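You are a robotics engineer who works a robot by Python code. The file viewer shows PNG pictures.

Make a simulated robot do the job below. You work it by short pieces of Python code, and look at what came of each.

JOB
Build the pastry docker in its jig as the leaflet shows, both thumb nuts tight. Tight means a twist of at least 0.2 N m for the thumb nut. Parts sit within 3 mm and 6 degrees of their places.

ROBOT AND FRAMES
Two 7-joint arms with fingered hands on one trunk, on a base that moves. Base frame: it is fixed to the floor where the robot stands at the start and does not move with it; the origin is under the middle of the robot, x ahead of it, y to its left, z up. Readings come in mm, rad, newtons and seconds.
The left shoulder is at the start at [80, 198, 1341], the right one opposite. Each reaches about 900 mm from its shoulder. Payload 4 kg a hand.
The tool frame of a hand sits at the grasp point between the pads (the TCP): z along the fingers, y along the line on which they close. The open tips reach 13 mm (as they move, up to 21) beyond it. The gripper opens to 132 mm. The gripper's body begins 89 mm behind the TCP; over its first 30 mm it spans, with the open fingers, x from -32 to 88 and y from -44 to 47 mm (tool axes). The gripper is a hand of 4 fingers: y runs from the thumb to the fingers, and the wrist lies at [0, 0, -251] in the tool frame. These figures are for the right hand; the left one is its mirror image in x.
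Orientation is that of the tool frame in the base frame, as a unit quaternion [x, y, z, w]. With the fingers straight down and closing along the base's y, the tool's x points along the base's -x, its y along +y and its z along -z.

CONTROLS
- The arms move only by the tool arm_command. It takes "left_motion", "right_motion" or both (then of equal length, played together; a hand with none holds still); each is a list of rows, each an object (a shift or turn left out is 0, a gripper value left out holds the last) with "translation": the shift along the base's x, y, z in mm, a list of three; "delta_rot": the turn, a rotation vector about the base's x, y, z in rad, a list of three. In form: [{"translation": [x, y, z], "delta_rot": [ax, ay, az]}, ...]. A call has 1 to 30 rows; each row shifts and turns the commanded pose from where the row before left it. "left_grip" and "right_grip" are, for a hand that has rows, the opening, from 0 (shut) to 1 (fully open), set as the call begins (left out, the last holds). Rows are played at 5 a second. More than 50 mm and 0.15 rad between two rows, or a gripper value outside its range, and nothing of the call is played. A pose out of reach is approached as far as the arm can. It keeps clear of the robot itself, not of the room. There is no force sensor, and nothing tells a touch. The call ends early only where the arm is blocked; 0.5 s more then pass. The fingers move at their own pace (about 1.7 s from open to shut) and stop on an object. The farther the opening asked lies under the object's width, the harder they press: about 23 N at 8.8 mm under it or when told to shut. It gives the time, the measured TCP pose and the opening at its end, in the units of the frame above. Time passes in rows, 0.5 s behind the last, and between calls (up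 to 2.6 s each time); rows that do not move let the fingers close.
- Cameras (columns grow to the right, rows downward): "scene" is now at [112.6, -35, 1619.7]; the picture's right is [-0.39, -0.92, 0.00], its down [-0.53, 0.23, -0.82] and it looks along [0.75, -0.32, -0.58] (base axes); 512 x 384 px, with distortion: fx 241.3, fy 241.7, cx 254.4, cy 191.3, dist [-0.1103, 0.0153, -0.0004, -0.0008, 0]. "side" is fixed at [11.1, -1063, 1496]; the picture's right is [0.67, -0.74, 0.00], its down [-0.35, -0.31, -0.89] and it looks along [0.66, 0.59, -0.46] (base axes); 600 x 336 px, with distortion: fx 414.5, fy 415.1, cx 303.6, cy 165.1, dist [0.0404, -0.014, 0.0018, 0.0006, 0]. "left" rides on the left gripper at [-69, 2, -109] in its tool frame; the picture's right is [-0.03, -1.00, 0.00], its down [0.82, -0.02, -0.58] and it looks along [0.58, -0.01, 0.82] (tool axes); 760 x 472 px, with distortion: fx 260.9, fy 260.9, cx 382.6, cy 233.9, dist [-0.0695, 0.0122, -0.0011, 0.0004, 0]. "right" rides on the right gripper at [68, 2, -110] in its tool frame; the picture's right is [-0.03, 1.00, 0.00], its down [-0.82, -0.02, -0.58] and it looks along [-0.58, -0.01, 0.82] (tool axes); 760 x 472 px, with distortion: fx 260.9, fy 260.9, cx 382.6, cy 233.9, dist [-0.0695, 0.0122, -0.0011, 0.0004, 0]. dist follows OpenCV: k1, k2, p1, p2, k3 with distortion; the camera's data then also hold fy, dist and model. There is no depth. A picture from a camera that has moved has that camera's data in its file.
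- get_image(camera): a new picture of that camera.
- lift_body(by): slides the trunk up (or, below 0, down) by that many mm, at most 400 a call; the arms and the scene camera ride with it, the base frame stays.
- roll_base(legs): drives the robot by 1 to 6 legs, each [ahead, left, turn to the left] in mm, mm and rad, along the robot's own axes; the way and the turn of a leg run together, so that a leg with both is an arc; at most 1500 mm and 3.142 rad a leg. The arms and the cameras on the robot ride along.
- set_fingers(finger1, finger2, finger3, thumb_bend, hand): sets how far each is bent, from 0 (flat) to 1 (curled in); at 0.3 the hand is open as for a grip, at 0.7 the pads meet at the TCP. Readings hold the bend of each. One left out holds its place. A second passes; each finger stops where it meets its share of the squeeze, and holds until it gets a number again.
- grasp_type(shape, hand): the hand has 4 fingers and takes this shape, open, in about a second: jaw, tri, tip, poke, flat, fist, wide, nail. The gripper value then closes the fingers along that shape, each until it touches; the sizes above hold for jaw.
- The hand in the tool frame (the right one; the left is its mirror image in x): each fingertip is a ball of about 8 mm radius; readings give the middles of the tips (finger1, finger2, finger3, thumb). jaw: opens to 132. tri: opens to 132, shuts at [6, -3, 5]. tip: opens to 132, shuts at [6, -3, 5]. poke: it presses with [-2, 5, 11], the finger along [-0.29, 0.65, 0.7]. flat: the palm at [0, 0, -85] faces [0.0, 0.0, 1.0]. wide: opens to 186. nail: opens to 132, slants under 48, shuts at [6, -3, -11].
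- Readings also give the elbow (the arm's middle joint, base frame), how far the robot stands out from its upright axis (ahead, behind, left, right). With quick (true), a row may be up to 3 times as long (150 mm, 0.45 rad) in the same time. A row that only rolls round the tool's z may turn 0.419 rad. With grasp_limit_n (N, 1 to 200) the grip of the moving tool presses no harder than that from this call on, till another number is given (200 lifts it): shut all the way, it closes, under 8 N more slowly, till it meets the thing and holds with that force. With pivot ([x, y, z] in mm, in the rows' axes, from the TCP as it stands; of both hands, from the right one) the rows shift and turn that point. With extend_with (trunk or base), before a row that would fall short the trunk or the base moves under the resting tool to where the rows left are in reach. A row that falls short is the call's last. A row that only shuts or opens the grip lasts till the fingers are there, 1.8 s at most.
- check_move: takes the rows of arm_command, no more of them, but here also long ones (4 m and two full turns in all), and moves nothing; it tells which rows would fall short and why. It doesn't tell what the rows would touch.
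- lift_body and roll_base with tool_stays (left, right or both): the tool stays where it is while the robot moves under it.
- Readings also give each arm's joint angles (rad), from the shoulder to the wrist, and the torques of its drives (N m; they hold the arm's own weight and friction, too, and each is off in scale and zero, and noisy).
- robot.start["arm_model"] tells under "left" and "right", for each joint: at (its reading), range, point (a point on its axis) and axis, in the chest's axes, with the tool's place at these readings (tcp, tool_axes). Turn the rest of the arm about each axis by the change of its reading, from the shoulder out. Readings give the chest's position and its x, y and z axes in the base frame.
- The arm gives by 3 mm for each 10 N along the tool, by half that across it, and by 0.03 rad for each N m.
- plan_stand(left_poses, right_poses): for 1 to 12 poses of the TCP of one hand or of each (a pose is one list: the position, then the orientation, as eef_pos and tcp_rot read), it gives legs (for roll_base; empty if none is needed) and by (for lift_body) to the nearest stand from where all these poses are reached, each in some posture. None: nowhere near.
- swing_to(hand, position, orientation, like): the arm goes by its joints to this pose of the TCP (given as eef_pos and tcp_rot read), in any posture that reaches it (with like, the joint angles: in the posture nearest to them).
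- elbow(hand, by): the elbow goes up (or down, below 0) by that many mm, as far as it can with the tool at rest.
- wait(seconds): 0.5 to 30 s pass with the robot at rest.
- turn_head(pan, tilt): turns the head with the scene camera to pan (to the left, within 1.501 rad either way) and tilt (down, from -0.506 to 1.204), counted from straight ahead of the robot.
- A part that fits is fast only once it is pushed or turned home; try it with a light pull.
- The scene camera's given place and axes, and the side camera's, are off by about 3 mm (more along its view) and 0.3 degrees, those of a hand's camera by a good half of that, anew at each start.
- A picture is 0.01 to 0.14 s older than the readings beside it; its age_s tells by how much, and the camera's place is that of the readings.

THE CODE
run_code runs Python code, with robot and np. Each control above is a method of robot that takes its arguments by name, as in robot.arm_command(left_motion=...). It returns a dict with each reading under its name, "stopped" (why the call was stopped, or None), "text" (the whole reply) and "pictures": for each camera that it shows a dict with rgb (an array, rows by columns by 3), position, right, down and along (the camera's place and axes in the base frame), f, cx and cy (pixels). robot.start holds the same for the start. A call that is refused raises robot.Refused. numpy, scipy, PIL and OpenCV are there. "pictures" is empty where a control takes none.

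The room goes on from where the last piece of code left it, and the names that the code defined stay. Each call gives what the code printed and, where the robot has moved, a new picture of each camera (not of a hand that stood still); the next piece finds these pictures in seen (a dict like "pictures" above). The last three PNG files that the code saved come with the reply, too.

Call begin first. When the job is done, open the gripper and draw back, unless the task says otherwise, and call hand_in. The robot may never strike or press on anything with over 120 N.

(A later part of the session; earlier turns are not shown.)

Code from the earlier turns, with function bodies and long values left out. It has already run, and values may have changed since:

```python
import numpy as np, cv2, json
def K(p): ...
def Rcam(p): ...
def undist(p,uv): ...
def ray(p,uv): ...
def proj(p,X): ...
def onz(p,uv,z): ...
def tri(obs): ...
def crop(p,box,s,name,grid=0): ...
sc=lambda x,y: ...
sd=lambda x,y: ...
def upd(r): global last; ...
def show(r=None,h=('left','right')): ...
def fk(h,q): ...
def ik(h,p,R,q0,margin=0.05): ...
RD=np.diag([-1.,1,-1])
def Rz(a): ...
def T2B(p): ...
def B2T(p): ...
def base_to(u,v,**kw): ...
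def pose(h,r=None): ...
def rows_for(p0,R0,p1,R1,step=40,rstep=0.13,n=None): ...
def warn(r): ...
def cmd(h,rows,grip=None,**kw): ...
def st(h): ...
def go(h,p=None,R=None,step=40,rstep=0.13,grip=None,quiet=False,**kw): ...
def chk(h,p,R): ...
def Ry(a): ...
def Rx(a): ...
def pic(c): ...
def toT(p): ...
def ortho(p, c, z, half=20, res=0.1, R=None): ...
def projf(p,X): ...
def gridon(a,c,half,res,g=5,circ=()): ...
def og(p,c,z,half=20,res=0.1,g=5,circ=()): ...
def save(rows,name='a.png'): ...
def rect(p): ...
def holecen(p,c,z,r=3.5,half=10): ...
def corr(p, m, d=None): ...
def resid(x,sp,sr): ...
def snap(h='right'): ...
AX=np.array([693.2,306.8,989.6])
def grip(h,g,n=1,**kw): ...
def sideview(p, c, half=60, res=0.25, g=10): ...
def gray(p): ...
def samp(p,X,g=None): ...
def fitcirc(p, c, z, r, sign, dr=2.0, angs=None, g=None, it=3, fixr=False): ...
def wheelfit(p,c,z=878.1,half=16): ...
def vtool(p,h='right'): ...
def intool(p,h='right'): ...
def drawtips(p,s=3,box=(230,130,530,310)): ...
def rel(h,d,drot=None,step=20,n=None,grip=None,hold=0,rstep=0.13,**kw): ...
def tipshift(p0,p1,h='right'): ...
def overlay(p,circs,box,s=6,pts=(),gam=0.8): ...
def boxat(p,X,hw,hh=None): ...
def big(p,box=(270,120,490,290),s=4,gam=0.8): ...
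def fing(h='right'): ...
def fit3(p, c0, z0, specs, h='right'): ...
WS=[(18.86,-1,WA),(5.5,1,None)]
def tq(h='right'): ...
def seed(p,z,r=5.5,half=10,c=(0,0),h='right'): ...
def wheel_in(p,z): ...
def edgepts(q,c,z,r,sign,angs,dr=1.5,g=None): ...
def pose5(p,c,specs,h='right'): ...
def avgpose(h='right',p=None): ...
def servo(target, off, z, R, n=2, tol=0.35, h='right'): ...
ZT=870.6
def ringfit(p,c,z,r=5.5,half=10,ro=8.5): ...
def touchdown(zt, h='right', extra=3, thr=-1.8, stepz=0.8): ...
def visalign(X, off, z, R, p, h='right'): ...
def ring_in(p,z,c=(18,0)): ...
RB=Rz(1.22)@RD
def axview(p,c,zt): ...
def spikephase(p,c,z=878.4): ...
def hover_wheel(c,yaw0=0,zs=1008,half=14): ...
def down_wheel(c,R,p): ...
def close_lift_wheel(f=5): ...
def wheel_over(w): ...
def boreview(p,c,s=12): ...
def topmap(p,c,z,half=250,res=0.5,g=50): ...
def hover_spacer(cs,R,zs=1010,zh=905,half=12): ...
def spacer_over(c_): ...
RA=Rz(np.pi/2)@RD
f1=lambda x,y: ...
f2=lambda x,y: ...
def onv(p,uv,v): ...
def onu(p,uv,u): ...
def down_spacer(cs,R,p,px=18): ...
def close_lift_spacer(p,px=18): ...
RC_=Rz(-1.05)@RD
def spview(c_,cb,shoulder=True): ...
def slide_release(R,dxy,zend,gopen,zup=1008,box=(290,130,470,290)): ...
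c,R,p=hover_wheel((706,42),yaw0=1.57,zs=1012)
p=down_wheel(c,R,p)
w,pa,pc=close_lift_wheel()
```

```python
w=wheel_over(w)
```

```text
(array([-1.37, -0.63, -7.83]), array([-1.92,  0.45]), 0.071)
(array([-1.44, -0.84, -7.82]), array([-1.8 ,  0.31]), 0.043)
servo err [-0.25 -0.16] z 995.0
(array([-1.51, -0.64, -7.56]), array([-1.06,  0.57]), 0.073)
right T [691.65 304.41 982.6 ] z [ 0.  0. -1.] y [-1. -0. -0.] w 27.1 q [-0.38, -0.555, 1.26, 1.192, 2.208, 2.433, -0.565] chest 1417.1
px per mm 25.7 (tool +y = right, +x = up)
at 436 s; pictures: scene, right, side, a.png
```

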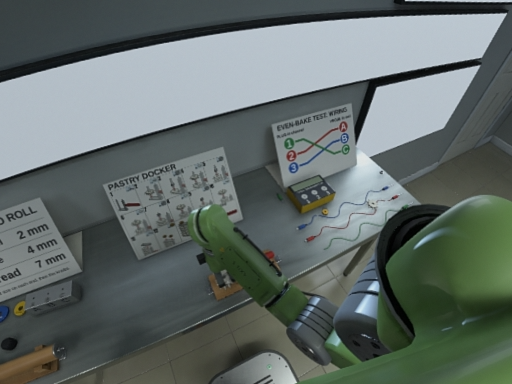

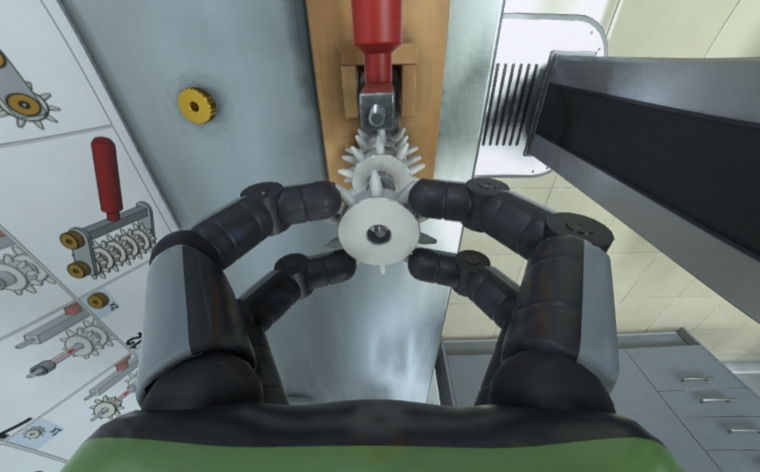

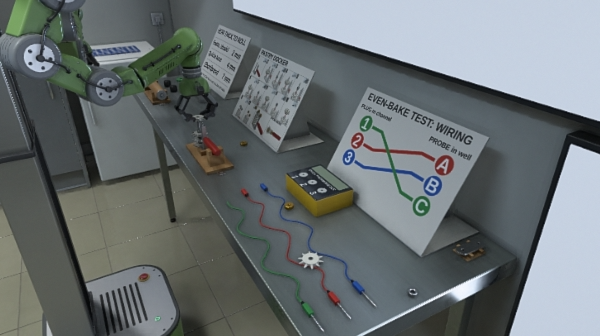

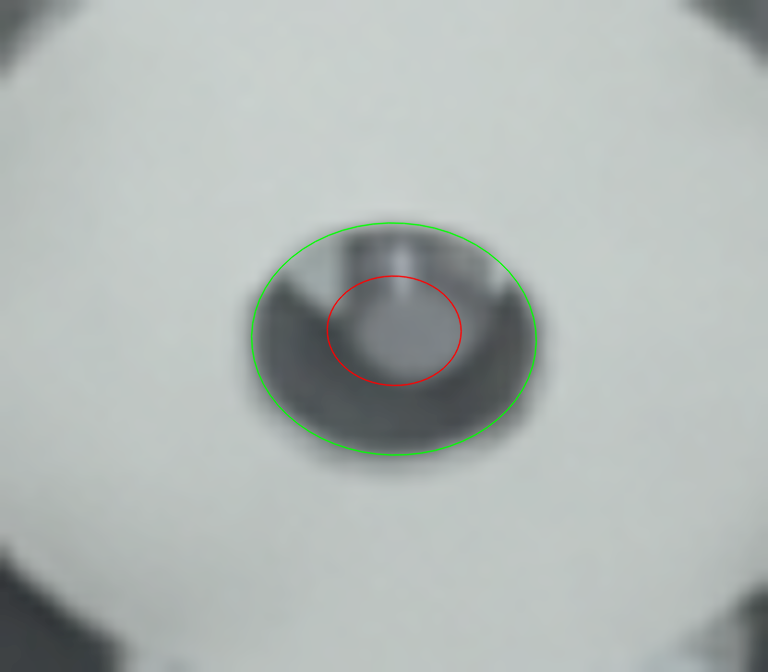

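```python
ok=slide_release(RA,(0,0.7),944.5,0.36,zup=1020)
```

```text
966 [691.05 304.95 966.  ] [-0.35 -0.06  0.3 ] 27.1
944.5 [691.57 305.64 945.9 ] [-0.18 -0.44 -0.32] 26.6
right T [ 689.81  303.92 1018.7 ] z [ 0.  0. -1.] y [-1.   -0.01 -0.  ] w 48.1 q [-0.38, -0.6, 1.403, 1.159, 2.107, 2.564, -0.667] chest 1417.1
at 443 s; pictures: scene, right, side, a.png
```

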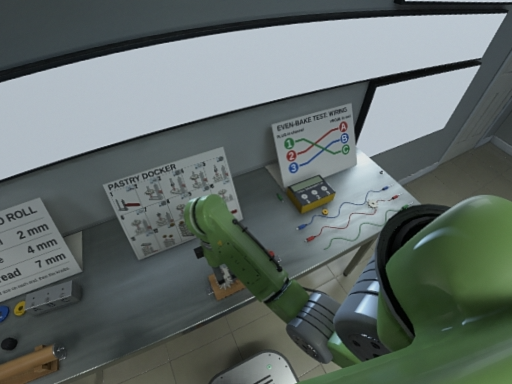

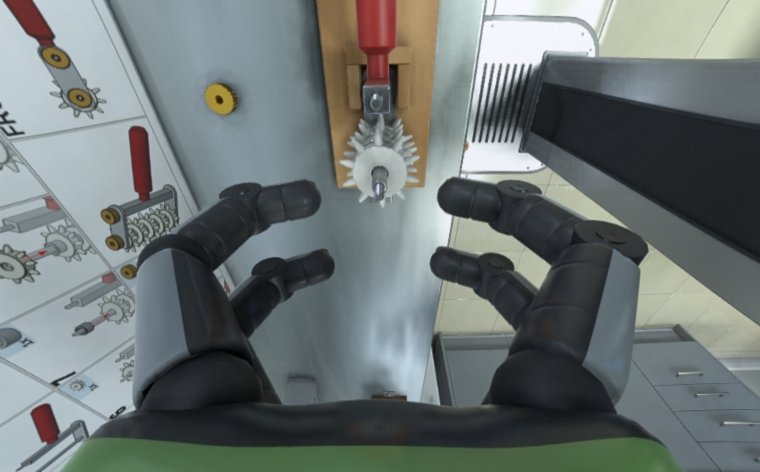

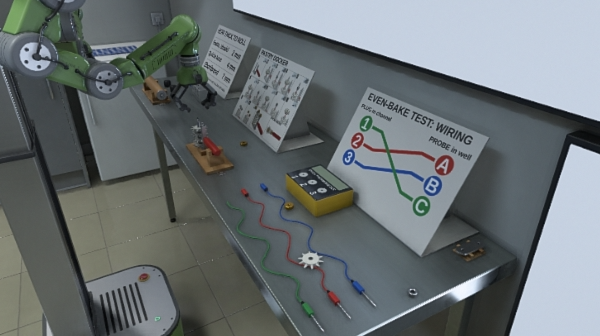

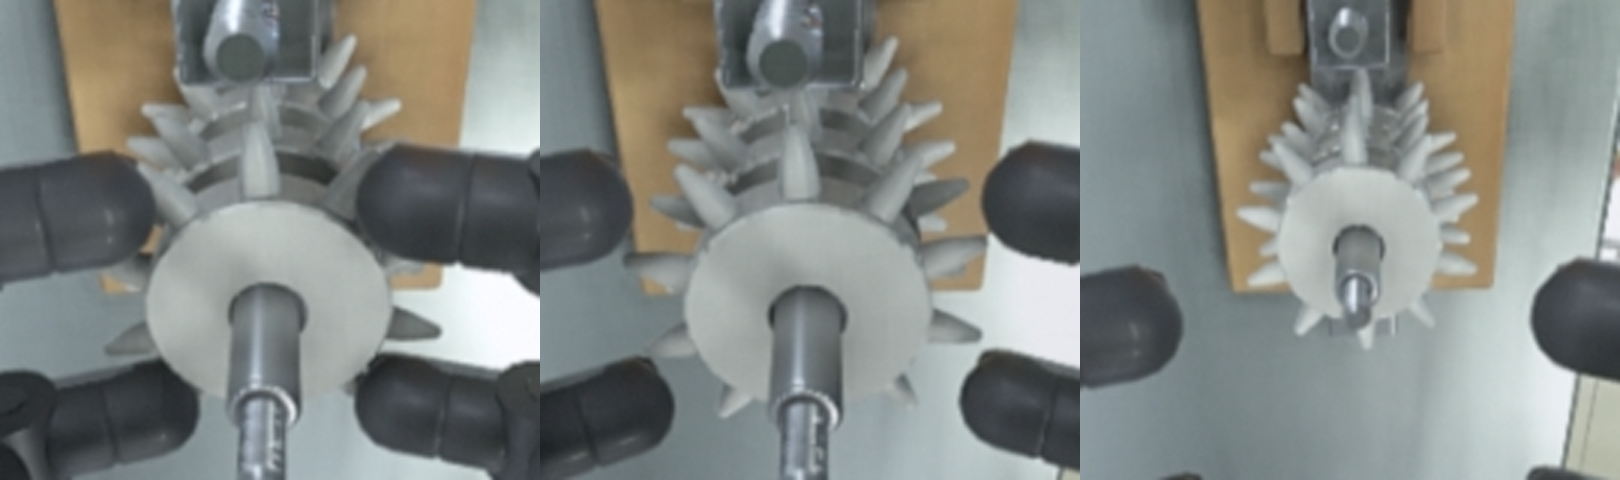

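```python
def size_z(p,c,z,r=18.86,sg=-1,an=None):
    c=np.array(c[:2],float)
    for it in range(4):
        c,rr,e=fitcirc(p,c,z,r,sg,2.0 if it==0 else 1.2,an);k=r/rr;cp=p['position'];c=cp[:2]+(c-cp[:2])*k;z=cp[2]+(z-cp[2])*k
    return np.r_[c,z],round(e,2)
p=snap();print(size_z(p,AX,952))
go('right',[740,200,1030],RD,step=30,quiet=True)
base_to(300,-260);st('right')
upd(robot.turn_head(pan=-0.35,tilt=0.85))
go('right',[760,-420,990],RD,grip=1.0);rel('right',[0,0,0],hold=4);S1=snap()
go('right',[880,-570,1000],Ry(-0.15)@RD);rel('right',[0,0,0],hold=1);S2=snap()
save([[og(S1,(760,-420),878,200,0.5,50),og(S2,(950,-550),880,200,0.5,50)]])
```

```text
(array([691.76, 306.43, 953.69]), 0.11)
base T [ 298.84 -266.53    0.  ] -0.324 None
right T [ 748.53 -442.7  1030.3 ] z [-0.  0. -1.] y [0.01 1.   0.  ] w 48.1 q [-0.068, -0.424, 1.286, 1.115, 2.068, 2.618, 0.555] chest 1430.5
right T [ 759.94 -417.17  990.8 ] z [-0.   -0.01 -1.  ] y [-0.    1.   -0.01] w 101.2 q [-0.133, -0.314, 1.07, 1.161, 2.169, 2.478, 0.719] chest 1430.4
right T [ 880.71 -569.76  996.7 ] z [ 0.14  0.   -0.99] y [0. 1. 0.] w 131.6 q [0.208, 0.147, 0.782, 0.953, 2.423, 2.166, 0.604] chest 1425.3
at 456 s; pictures: scene, right, left, side, a.png
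```

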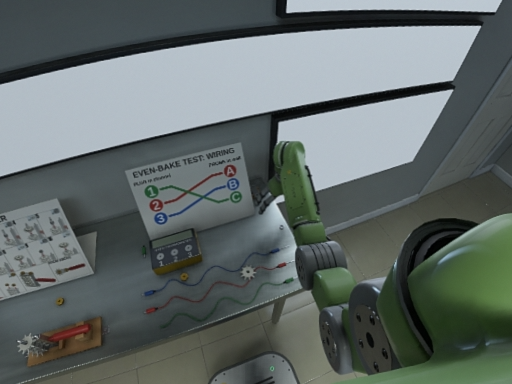

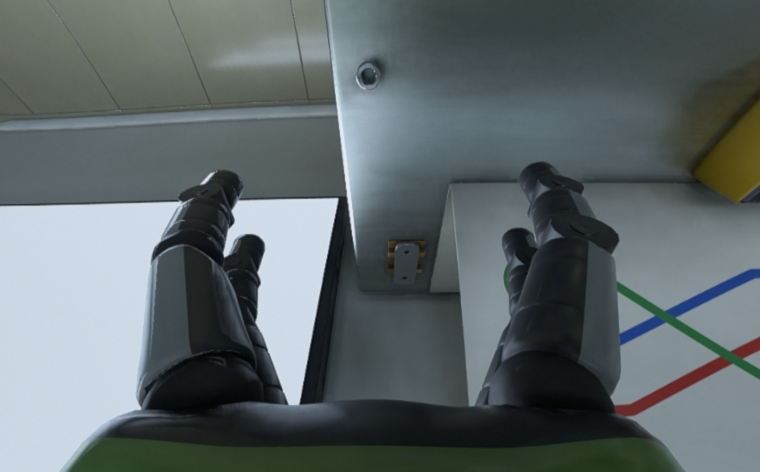

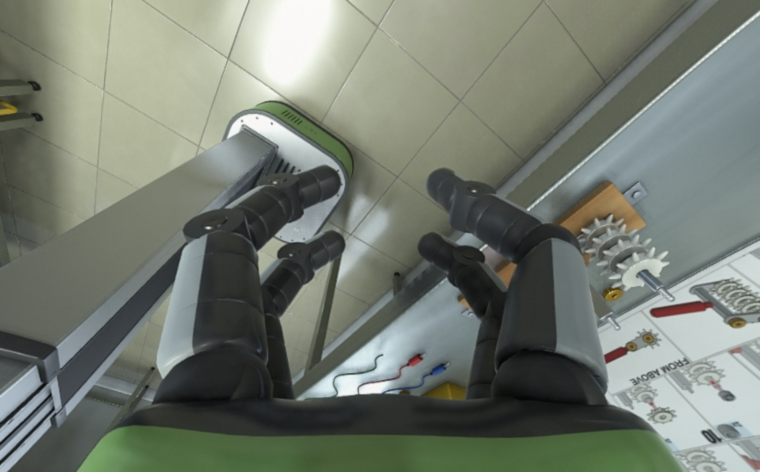

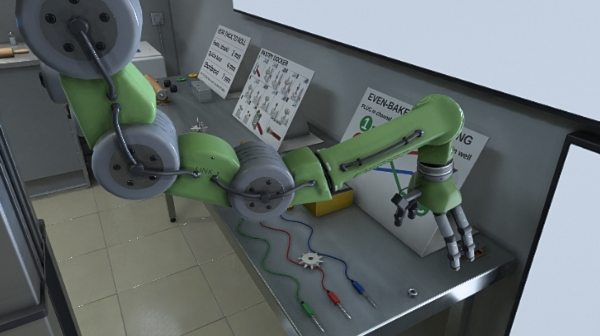

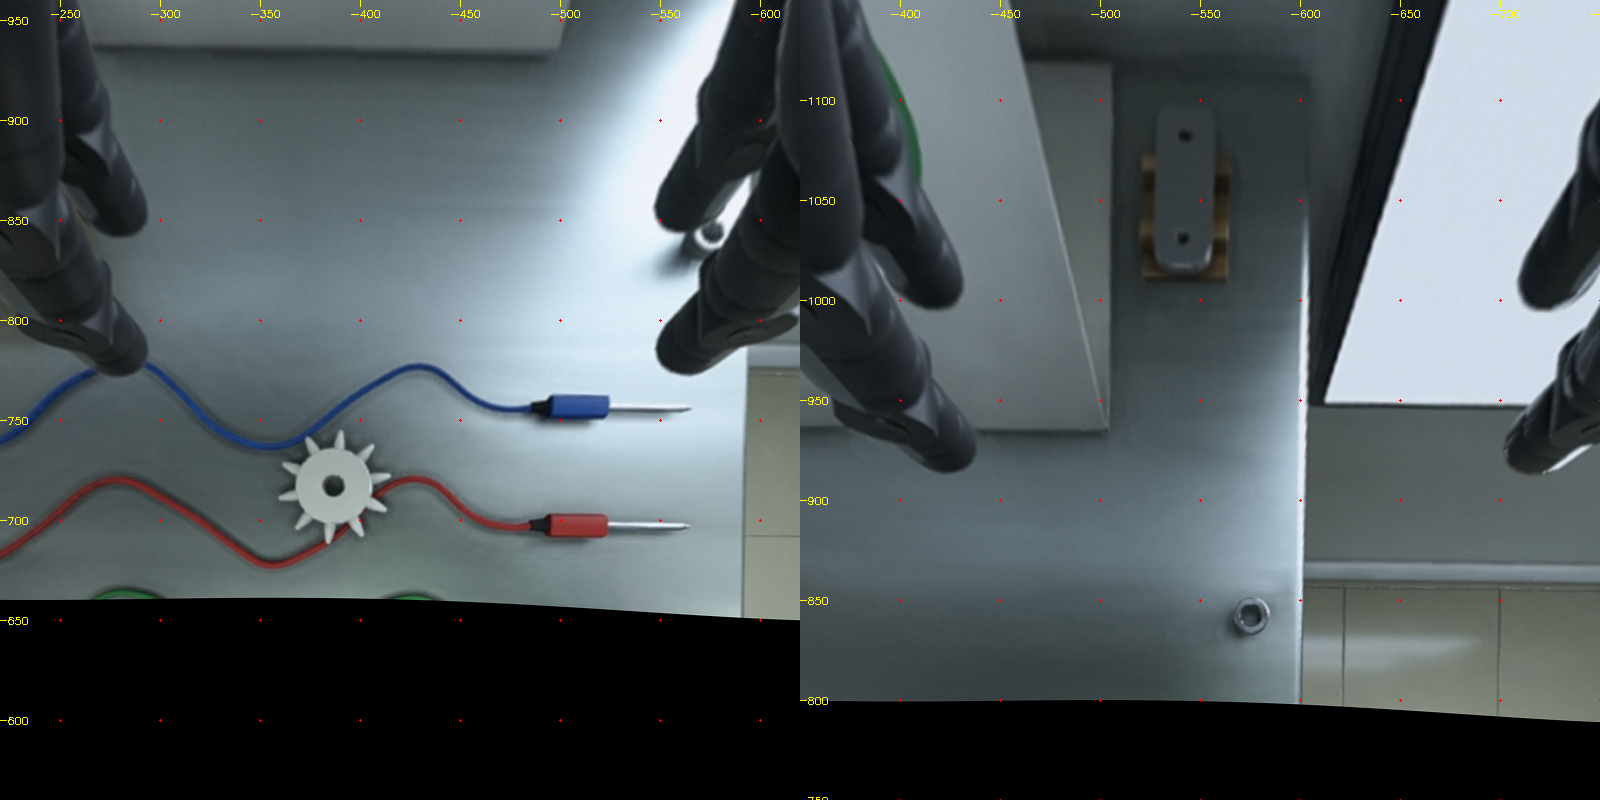

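```python
R=Rz(1.45)@RD
go('right',[840,-560,990],RD,grip=0.22,quiet=True)
cs,p=hover_spacer((842,-576),R,zs=980,zh=905)
fing()
save([[overlay(p,[(*cs,880.6,5.5),(*cs,880.6,8.5),(*cs,ZT,8.5)],boxat(p,[*cs,876],60,50),8)]])
```

```text
ring [ 841.97 -577.96] 5.37 0.11 outer [ 841.62 -577.97] 8.95 0.05 score 0.63
right T [ 842.63 -558.19  903.6 ] z [-0.   -0.01 -1.  ] y [-0.99  0.12 -0.  ] w 29.6 q [0.18, 0.098, 0.796, 0.716, 2.494, 1.96, -0.709] chest 1425.3
w 29.6 tips [ 18.4  22.1 -11.  -18.1  22.5 -11.  -18.  -23.1 -11.6  19.2 -21.7 -10. ] bend [0.66, 0.66, 0.66, 0.51]
at 461 s; pictures: scene, right, side, a.png
```

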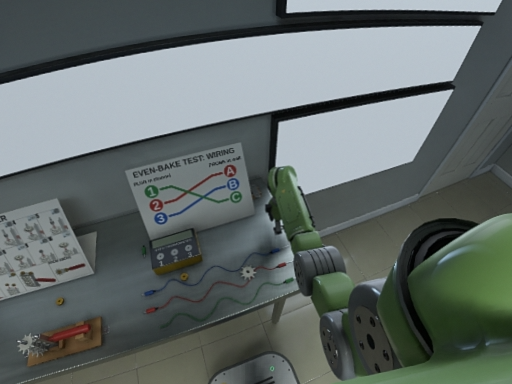

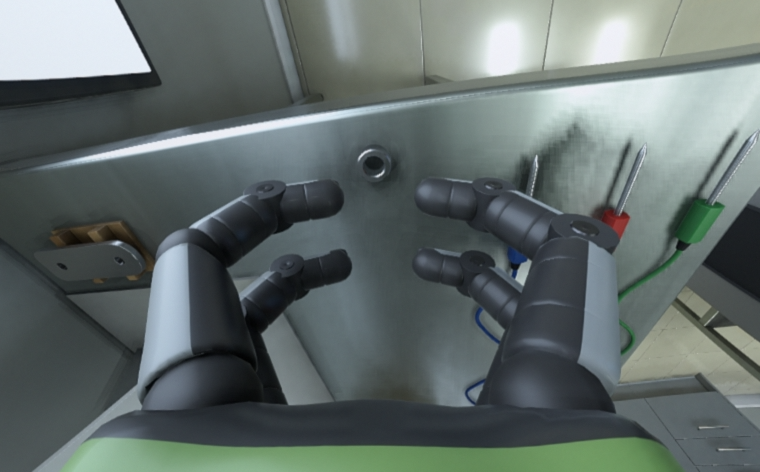

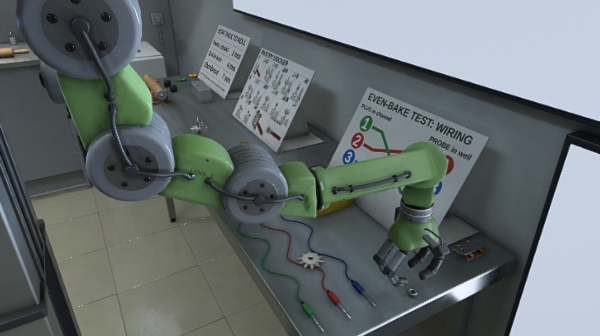

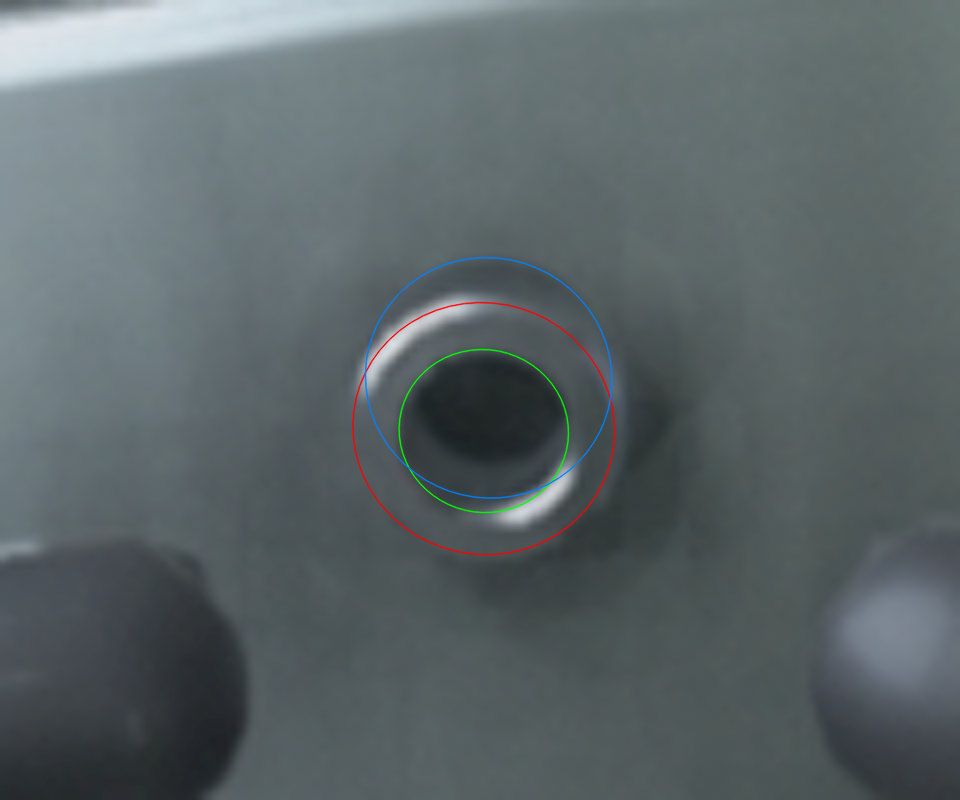

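```python
p=down_spacer(cs,R,p,18)
save([[overlay(intool(p),[(18,0,-12.6,5.5),(18,0,-12.6,8.6)],(330,165,430,240),10,gam=0.7)]])
```

```text
ring [ 843.25 -576.37] 5.31 0.07 outer [ 843.05 -575.75] 8.44 0.06 score 0.59
ring [ 843.45 -577.99] 5.2 0.04 outer [ 843.32 -578.06] 8.88 0.05 score 0.24
ring [ 843.18 -578.77] 5.2 0.04 outer [ 843.01 -578.85] 8.81 0.05 score 0.5
touch after 4 steps, torque -3.34 z 867.1
ring in hand at z -12.6 [17.85 -0.14] 5.29 0.05 outer [17.39  0.13] 8.32 0.03
at 468 s; pictures: scene, right, side, a.png
```

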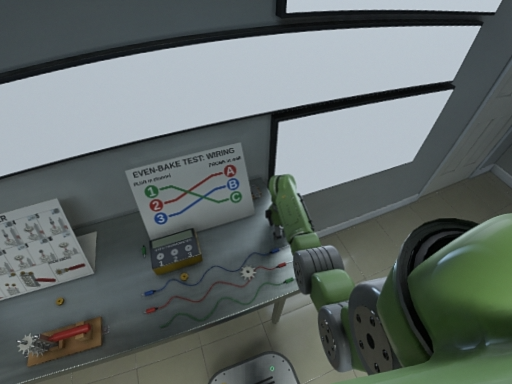

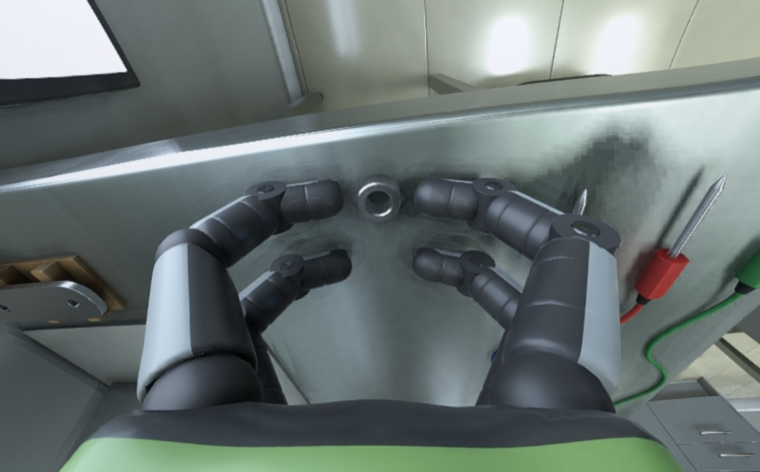

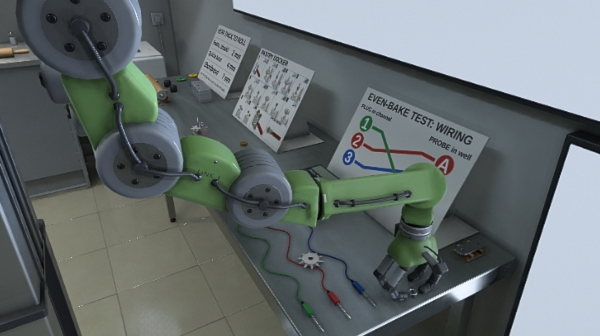

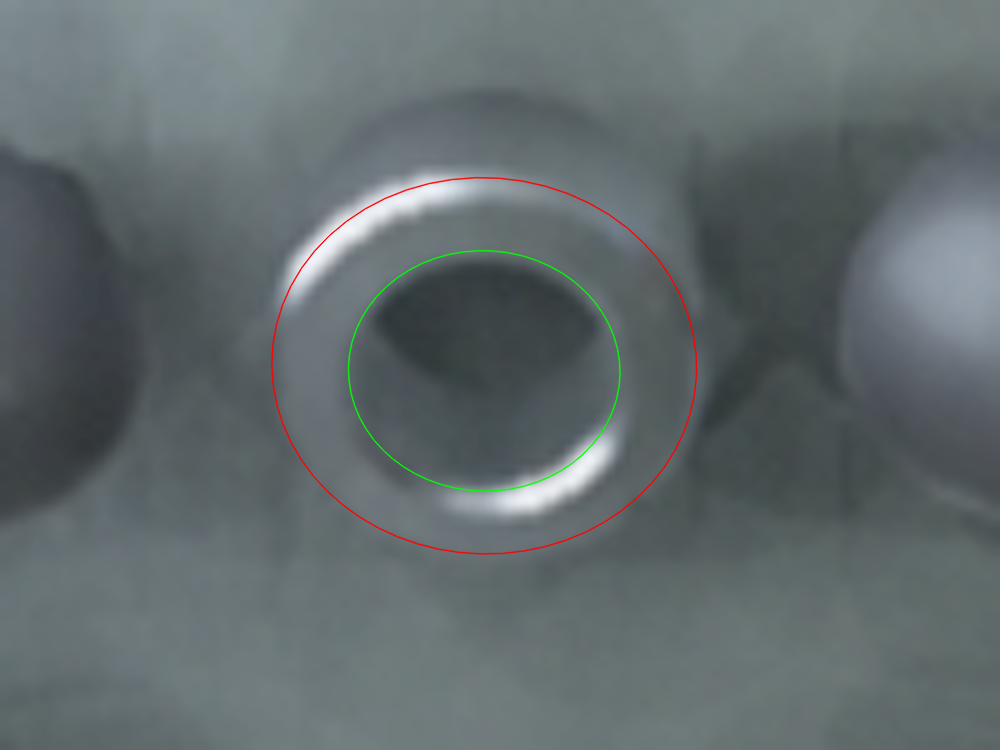

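```python
c_=close_lift_spacer(p,18)
```

```text
w 6.8 tips [ 18.6  14.2 -10.8 -18.4   6.3 -11.7 -17.9  -6.5 -12.4  17.2 -14.1 -10.3] bend [0.72, 0.76, 0.76, 0.56]
ring in hand at z -12.6 [18.03  0.46] 5.27 0.04 outer [18.1   0.46] 8.92 0.05
ring in hand at z -12.6 [19.48  0.26] 6.54 0.07 outer [19.17 -0.23] 7.77 0.05
at 472 s; pictures: scene, right, side, a.png
```

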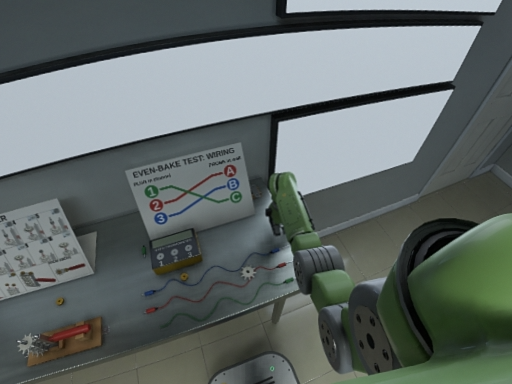

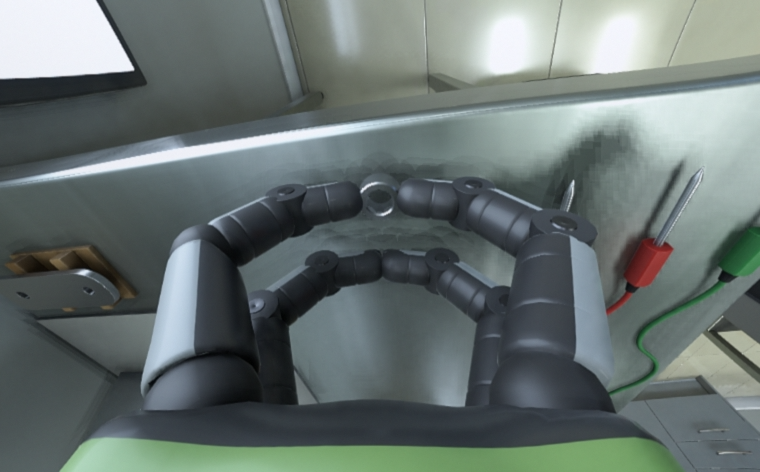

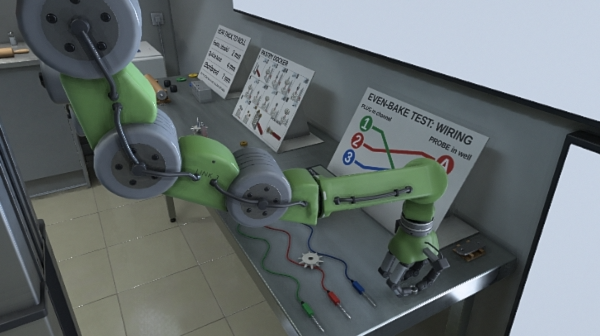

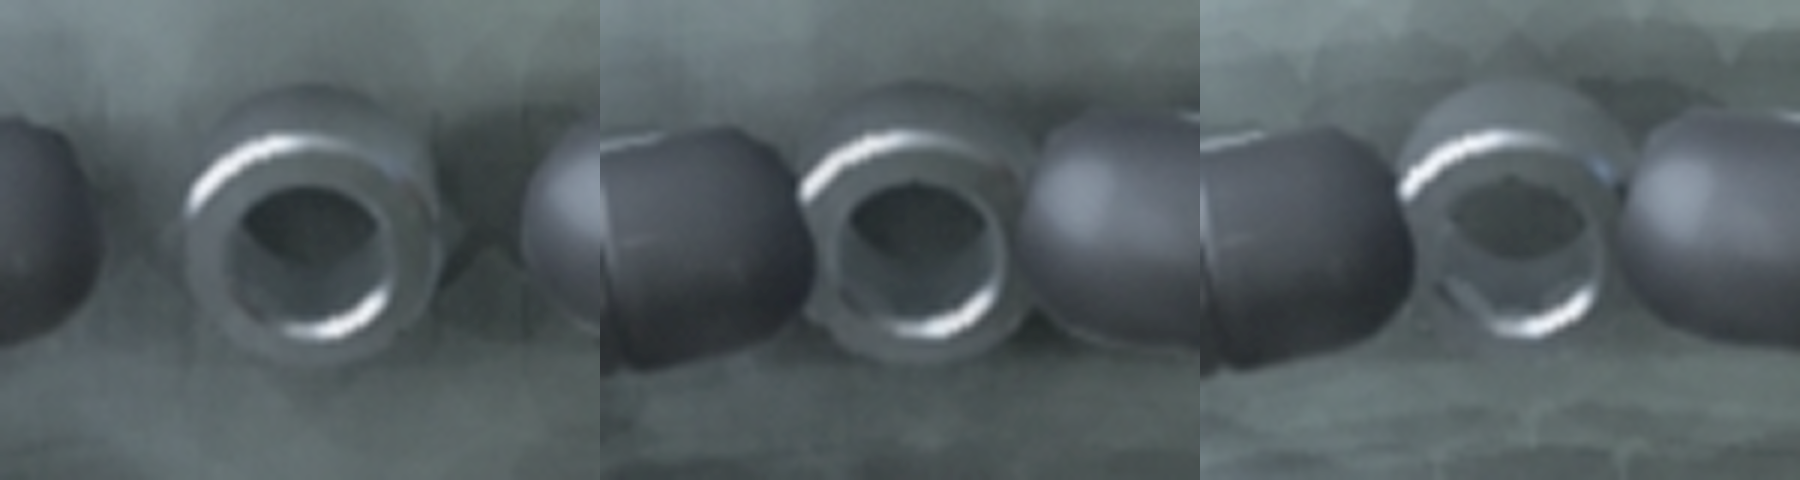

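```python
c_=np.array([18.05,0.45])
go('right',[810,-520,900],R,step=10,quiet=True)
go('right',[780,-480,1015],RB,step=20,quiet=True)
base_to(280,400);st('right')
p=spacer_over(c_)
save([[spview(c_,c_)]])
```

```text
base T [275.78 393.66   0.  ] -0.318 None
right T [ 760.92  189.   1014.3 ] z [-0.  0. -1.] y [-0.94  0.33  0.  ] w 6.8 q [0.028, -0.297, 1.236, 0.983, 2.175, 2.484, -0.661] chest 1426.8
servo err [ 0.75 -0.22] z 994.6
at 484 s; pictures: scene, right, left, side, a.png
```

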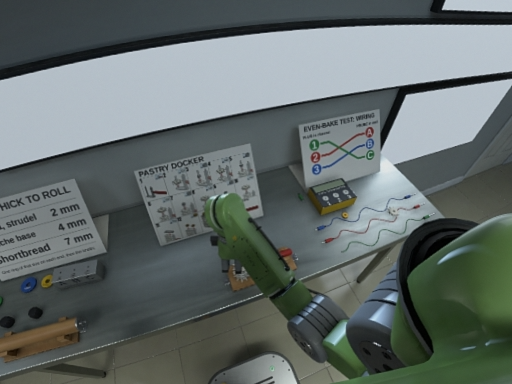

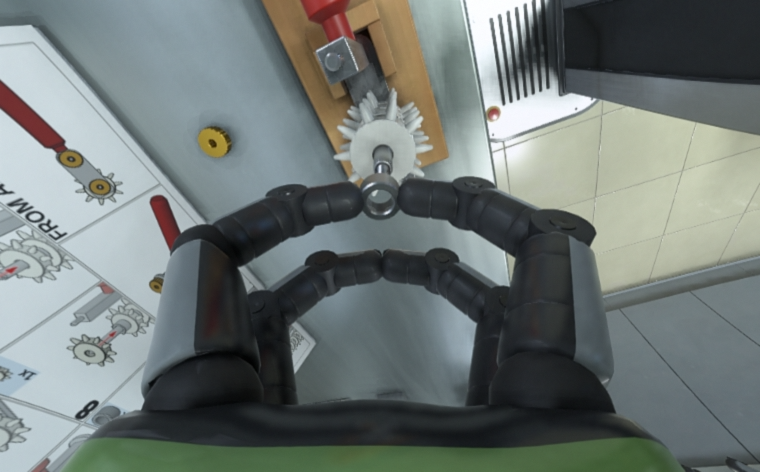

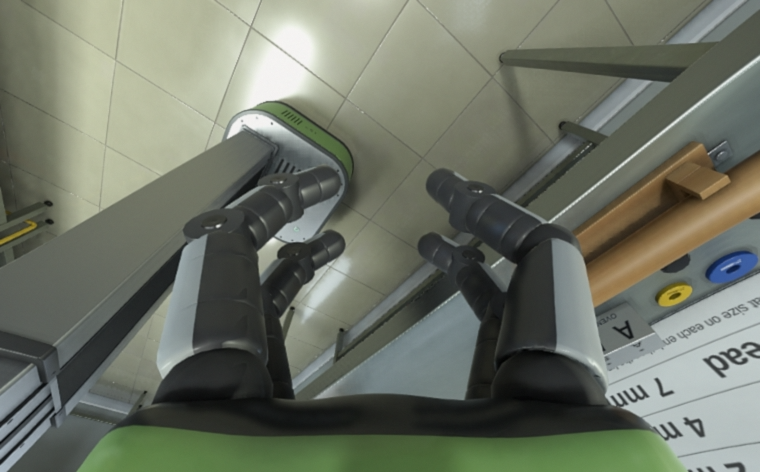

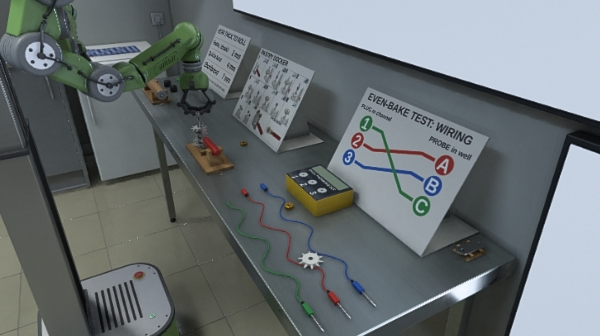

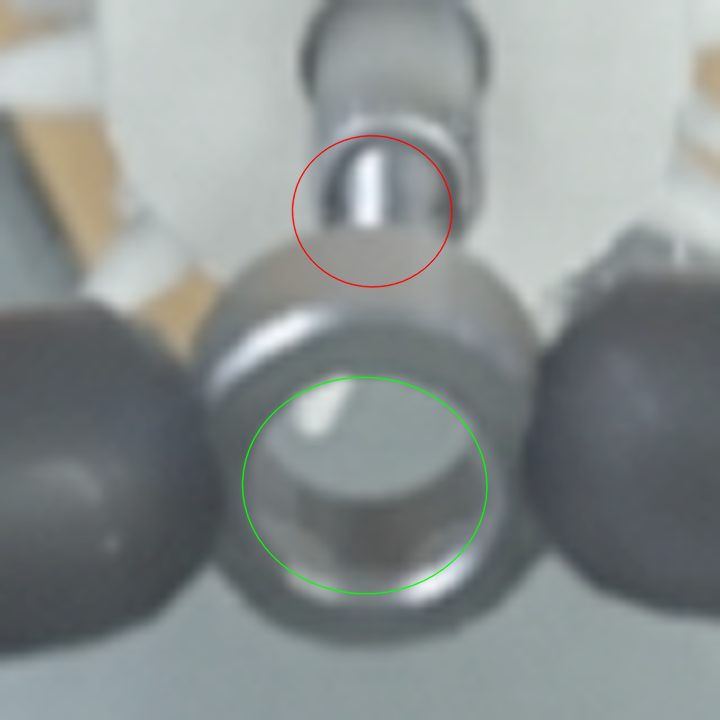

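```python
rel('right',RB@np.array([0.8,1.3,0]),hold=1)
rel('right',[0,0,-16],step=3,hold=1);st('right')
save([[spview((18.3,0.45),(18.2,0.45),False)]])
```

```text
right T [698.05 321.39 978.9 ] z [-0. -0. -1.] y [-0.94  0.35  0.  ] w 5.9 q [-0.34, -0.415, 1.089, 1.23, 2.192, 2.452, -0.255] chest 1426.3
at 486 s; pictures: scene, right, side, a.png
```

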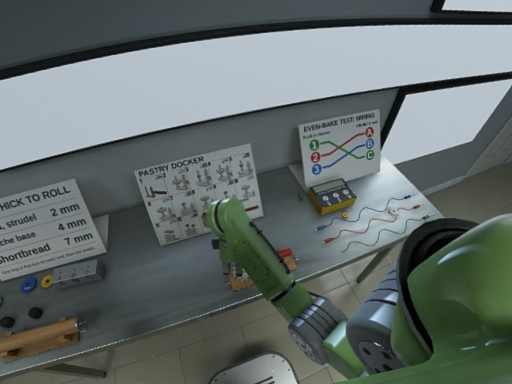

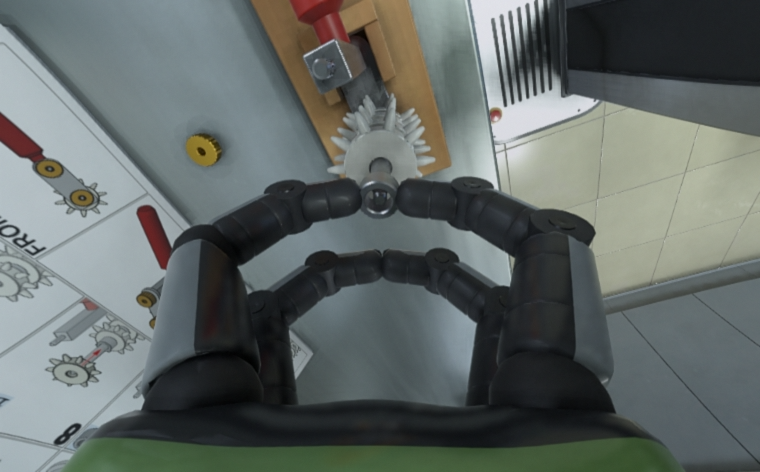

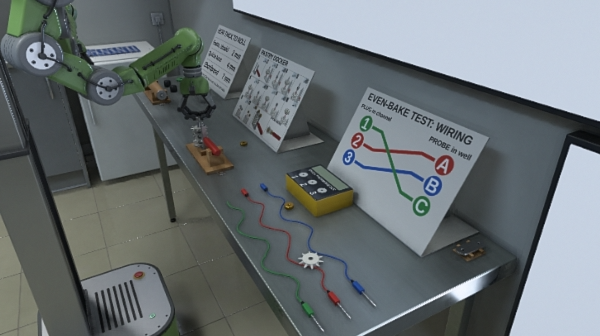

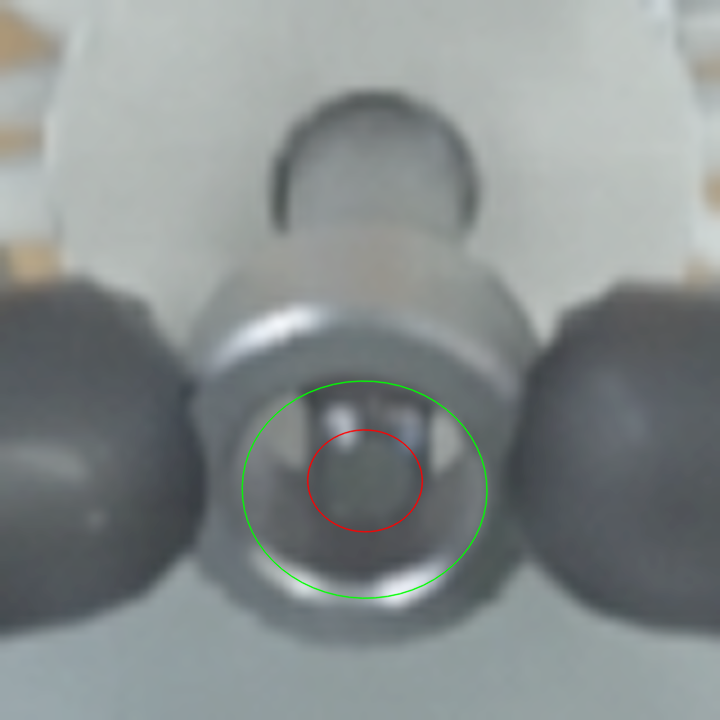

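```python
ok=slide_release(RB,(0,0.3),953.5,0.2,zup=1020)
if ok:
    go('right',[730,220,1025],RD,step=30,quiet=True)
    base_to(270,-150)
    go('right',[730,-387,930],RD,grip=0.6);rel('right',[0,0,0],hold=3);p=snap()
    c,ph=wheelfit(p,(717,-387),878.4,12);print(size_z(p,c,878.4))
    save([[og(p,c,878.4,70,0.16,10)]],'b.png')
```

```text
966 [697.36 322.85 964.9 ] [-0.39  0.4  -0.06] 6.8
953.5 [699.29 322.42 954.2 ] [-0.25 -0.37  0.24] 6.8
right T [ 696.96  323.46 1019.7 ] z [-0. -0. -1.] y [-0.94  0.35 -0.  ] w 26.4 q [-0.344, -0.466, 1.26, 1.183, 2.068, 2.608, -0.374] chest 1426.3
base T [ 269.09 -139.75    0.  ] -0.325 None
right T [ 729.69 -386.89  933.3 ] z [ 0.  0. -1.] y [0. 1. 0.] w 82.5 q [0.108, -0.244, 0.805, 1.251, 2.313, 2.283, 0.625] chest 1432.5
hole [ 716.97 -387.31] 5.5 0.05 rim [ 716.87 -387.3 ] 19.04 0.08 spike at -6.7 score 0.96
(array([ 716.33, -387.24,  879.97]), 0.08)
at 502 s; pictures: scene, right, left, side, a.png, b.png
```

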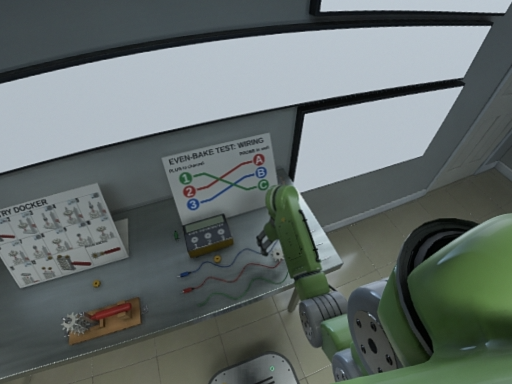

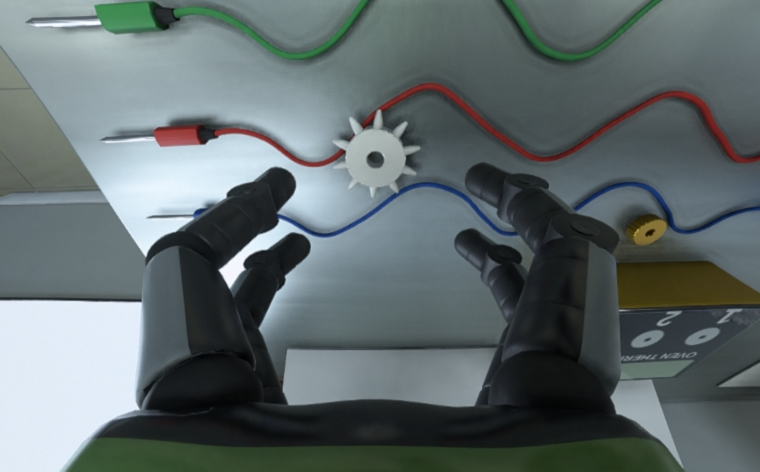

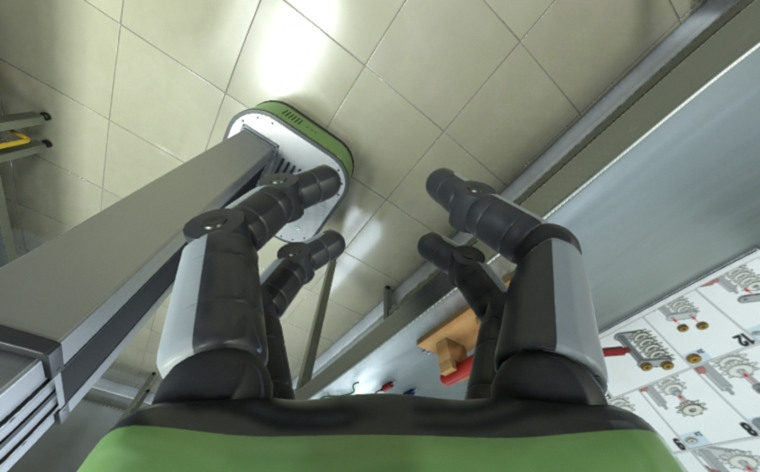

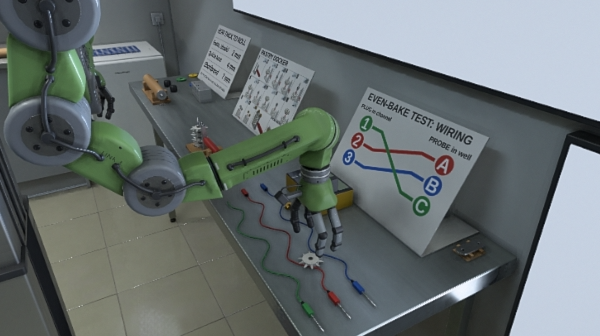

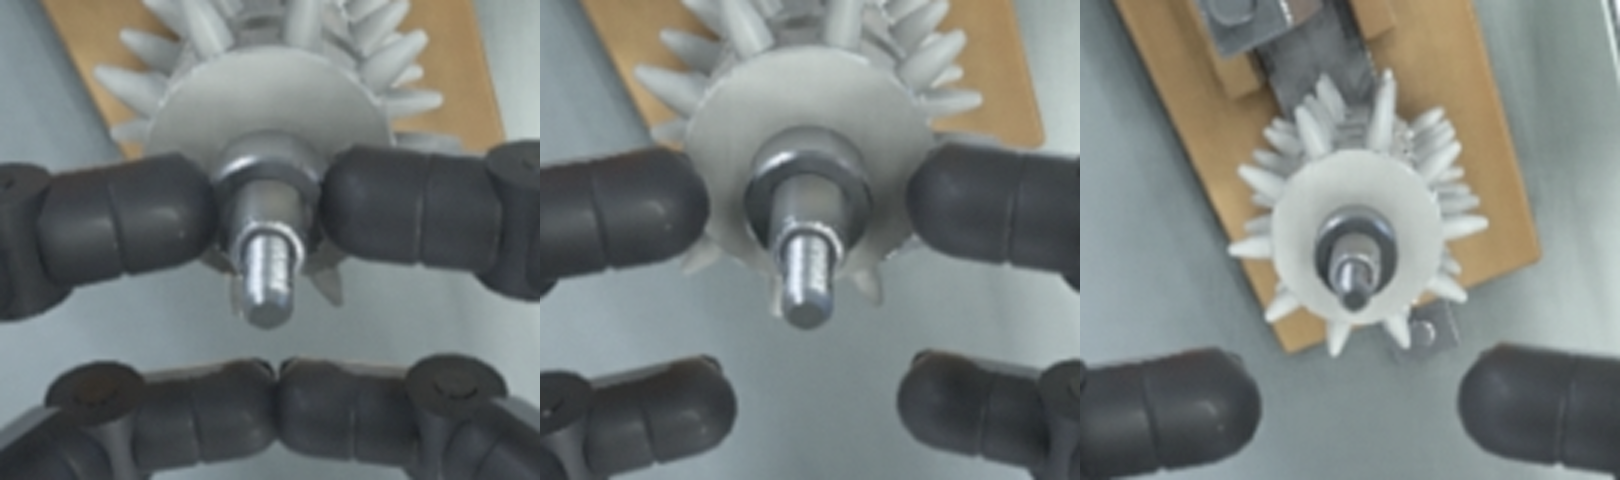

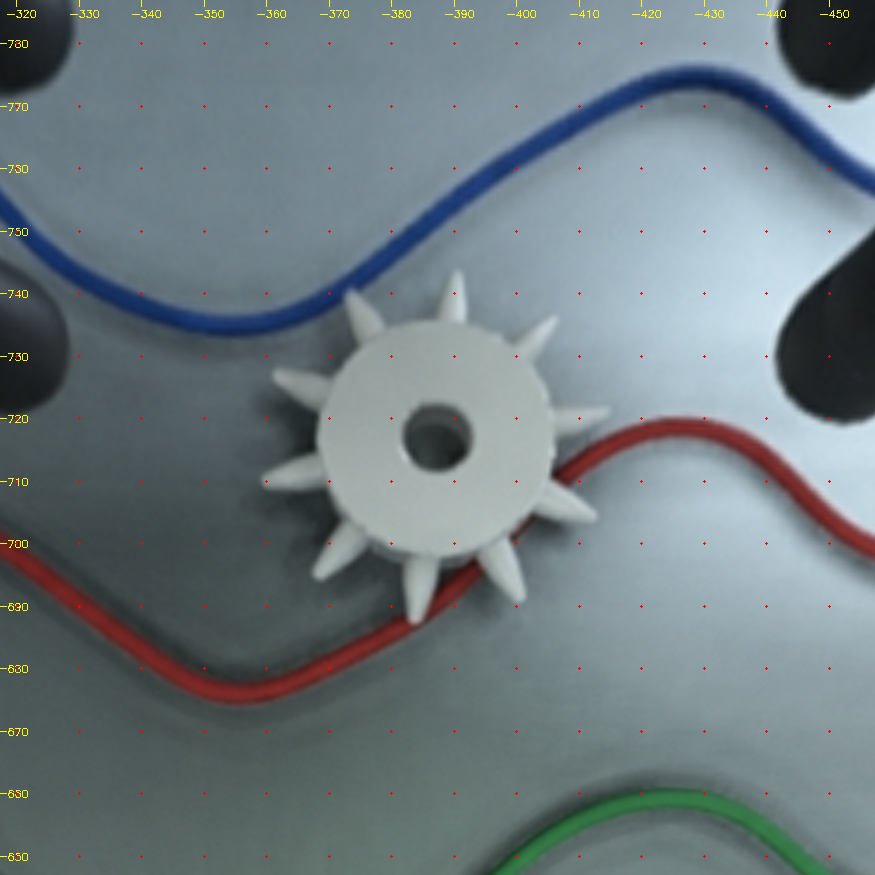

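```python
go('right',[717,-387,897],Rz(np.radians(29.3))@RD,grip=0.6);rel('right',[0,0,0],hold=1);p1=snap()
tp,tR=vtool(p1);cw=tR.T@(np.r_[c,878.4]-tp);w=pose5(p1,wheel_in(p1,cw[2])[0],WS);print(w,tp+tR@w[0],tR[:,2])
go('right',[760,-355,905],Ry(-0.0)@Rz(np.radians(42))@RD);
go('right',[700,-402,900],Rz(np.radians(42))@Ry(-0.35)@RD);rel('right',[0,0,0],hold=1);p2=snap()
save([[overlay(p1,[],boxat(p1,[*c,876],80,65),6),overlay(p2,[],boxat(p2,[*c,876],80,65),6)]])
```

```text
right T [ 716.65 -388.16  893.2 ] z [ 0.  0. -1.] y [-0.49  0.87 -0.  ] w 78.7 q [0.12, -0.272, 0.756, 1.241, 2.407, 2.135, 0.192] chest 1426.9
(array([ 1.39,  0.1 , 16.02]), array([ 0.79, -1.59]), 0.075) [ 716.76 -386.61  878.2 ] [ 0.  0. -1.]
right T [ 758.97 -354.86  905.1 ] z [-0. -0. -1.] y [-0.67  0.74  0.  ] w 78.7 q [0.028, -0.127, 0.749, 1.108, 2.395, 2.149, 0.051] chest 1426.4
right T [ 700.73 -402.64  899.5 ] z [ 0.26  0.23 -0.94] y [-0.67  0.74 -0.  ] w 78.7 q [0.391, -0.452, 0.719, 1.459, 2.848, 1.911, -0.152] chest 1426.9
at 507 s; pictures: scene, right, side, a.png
```

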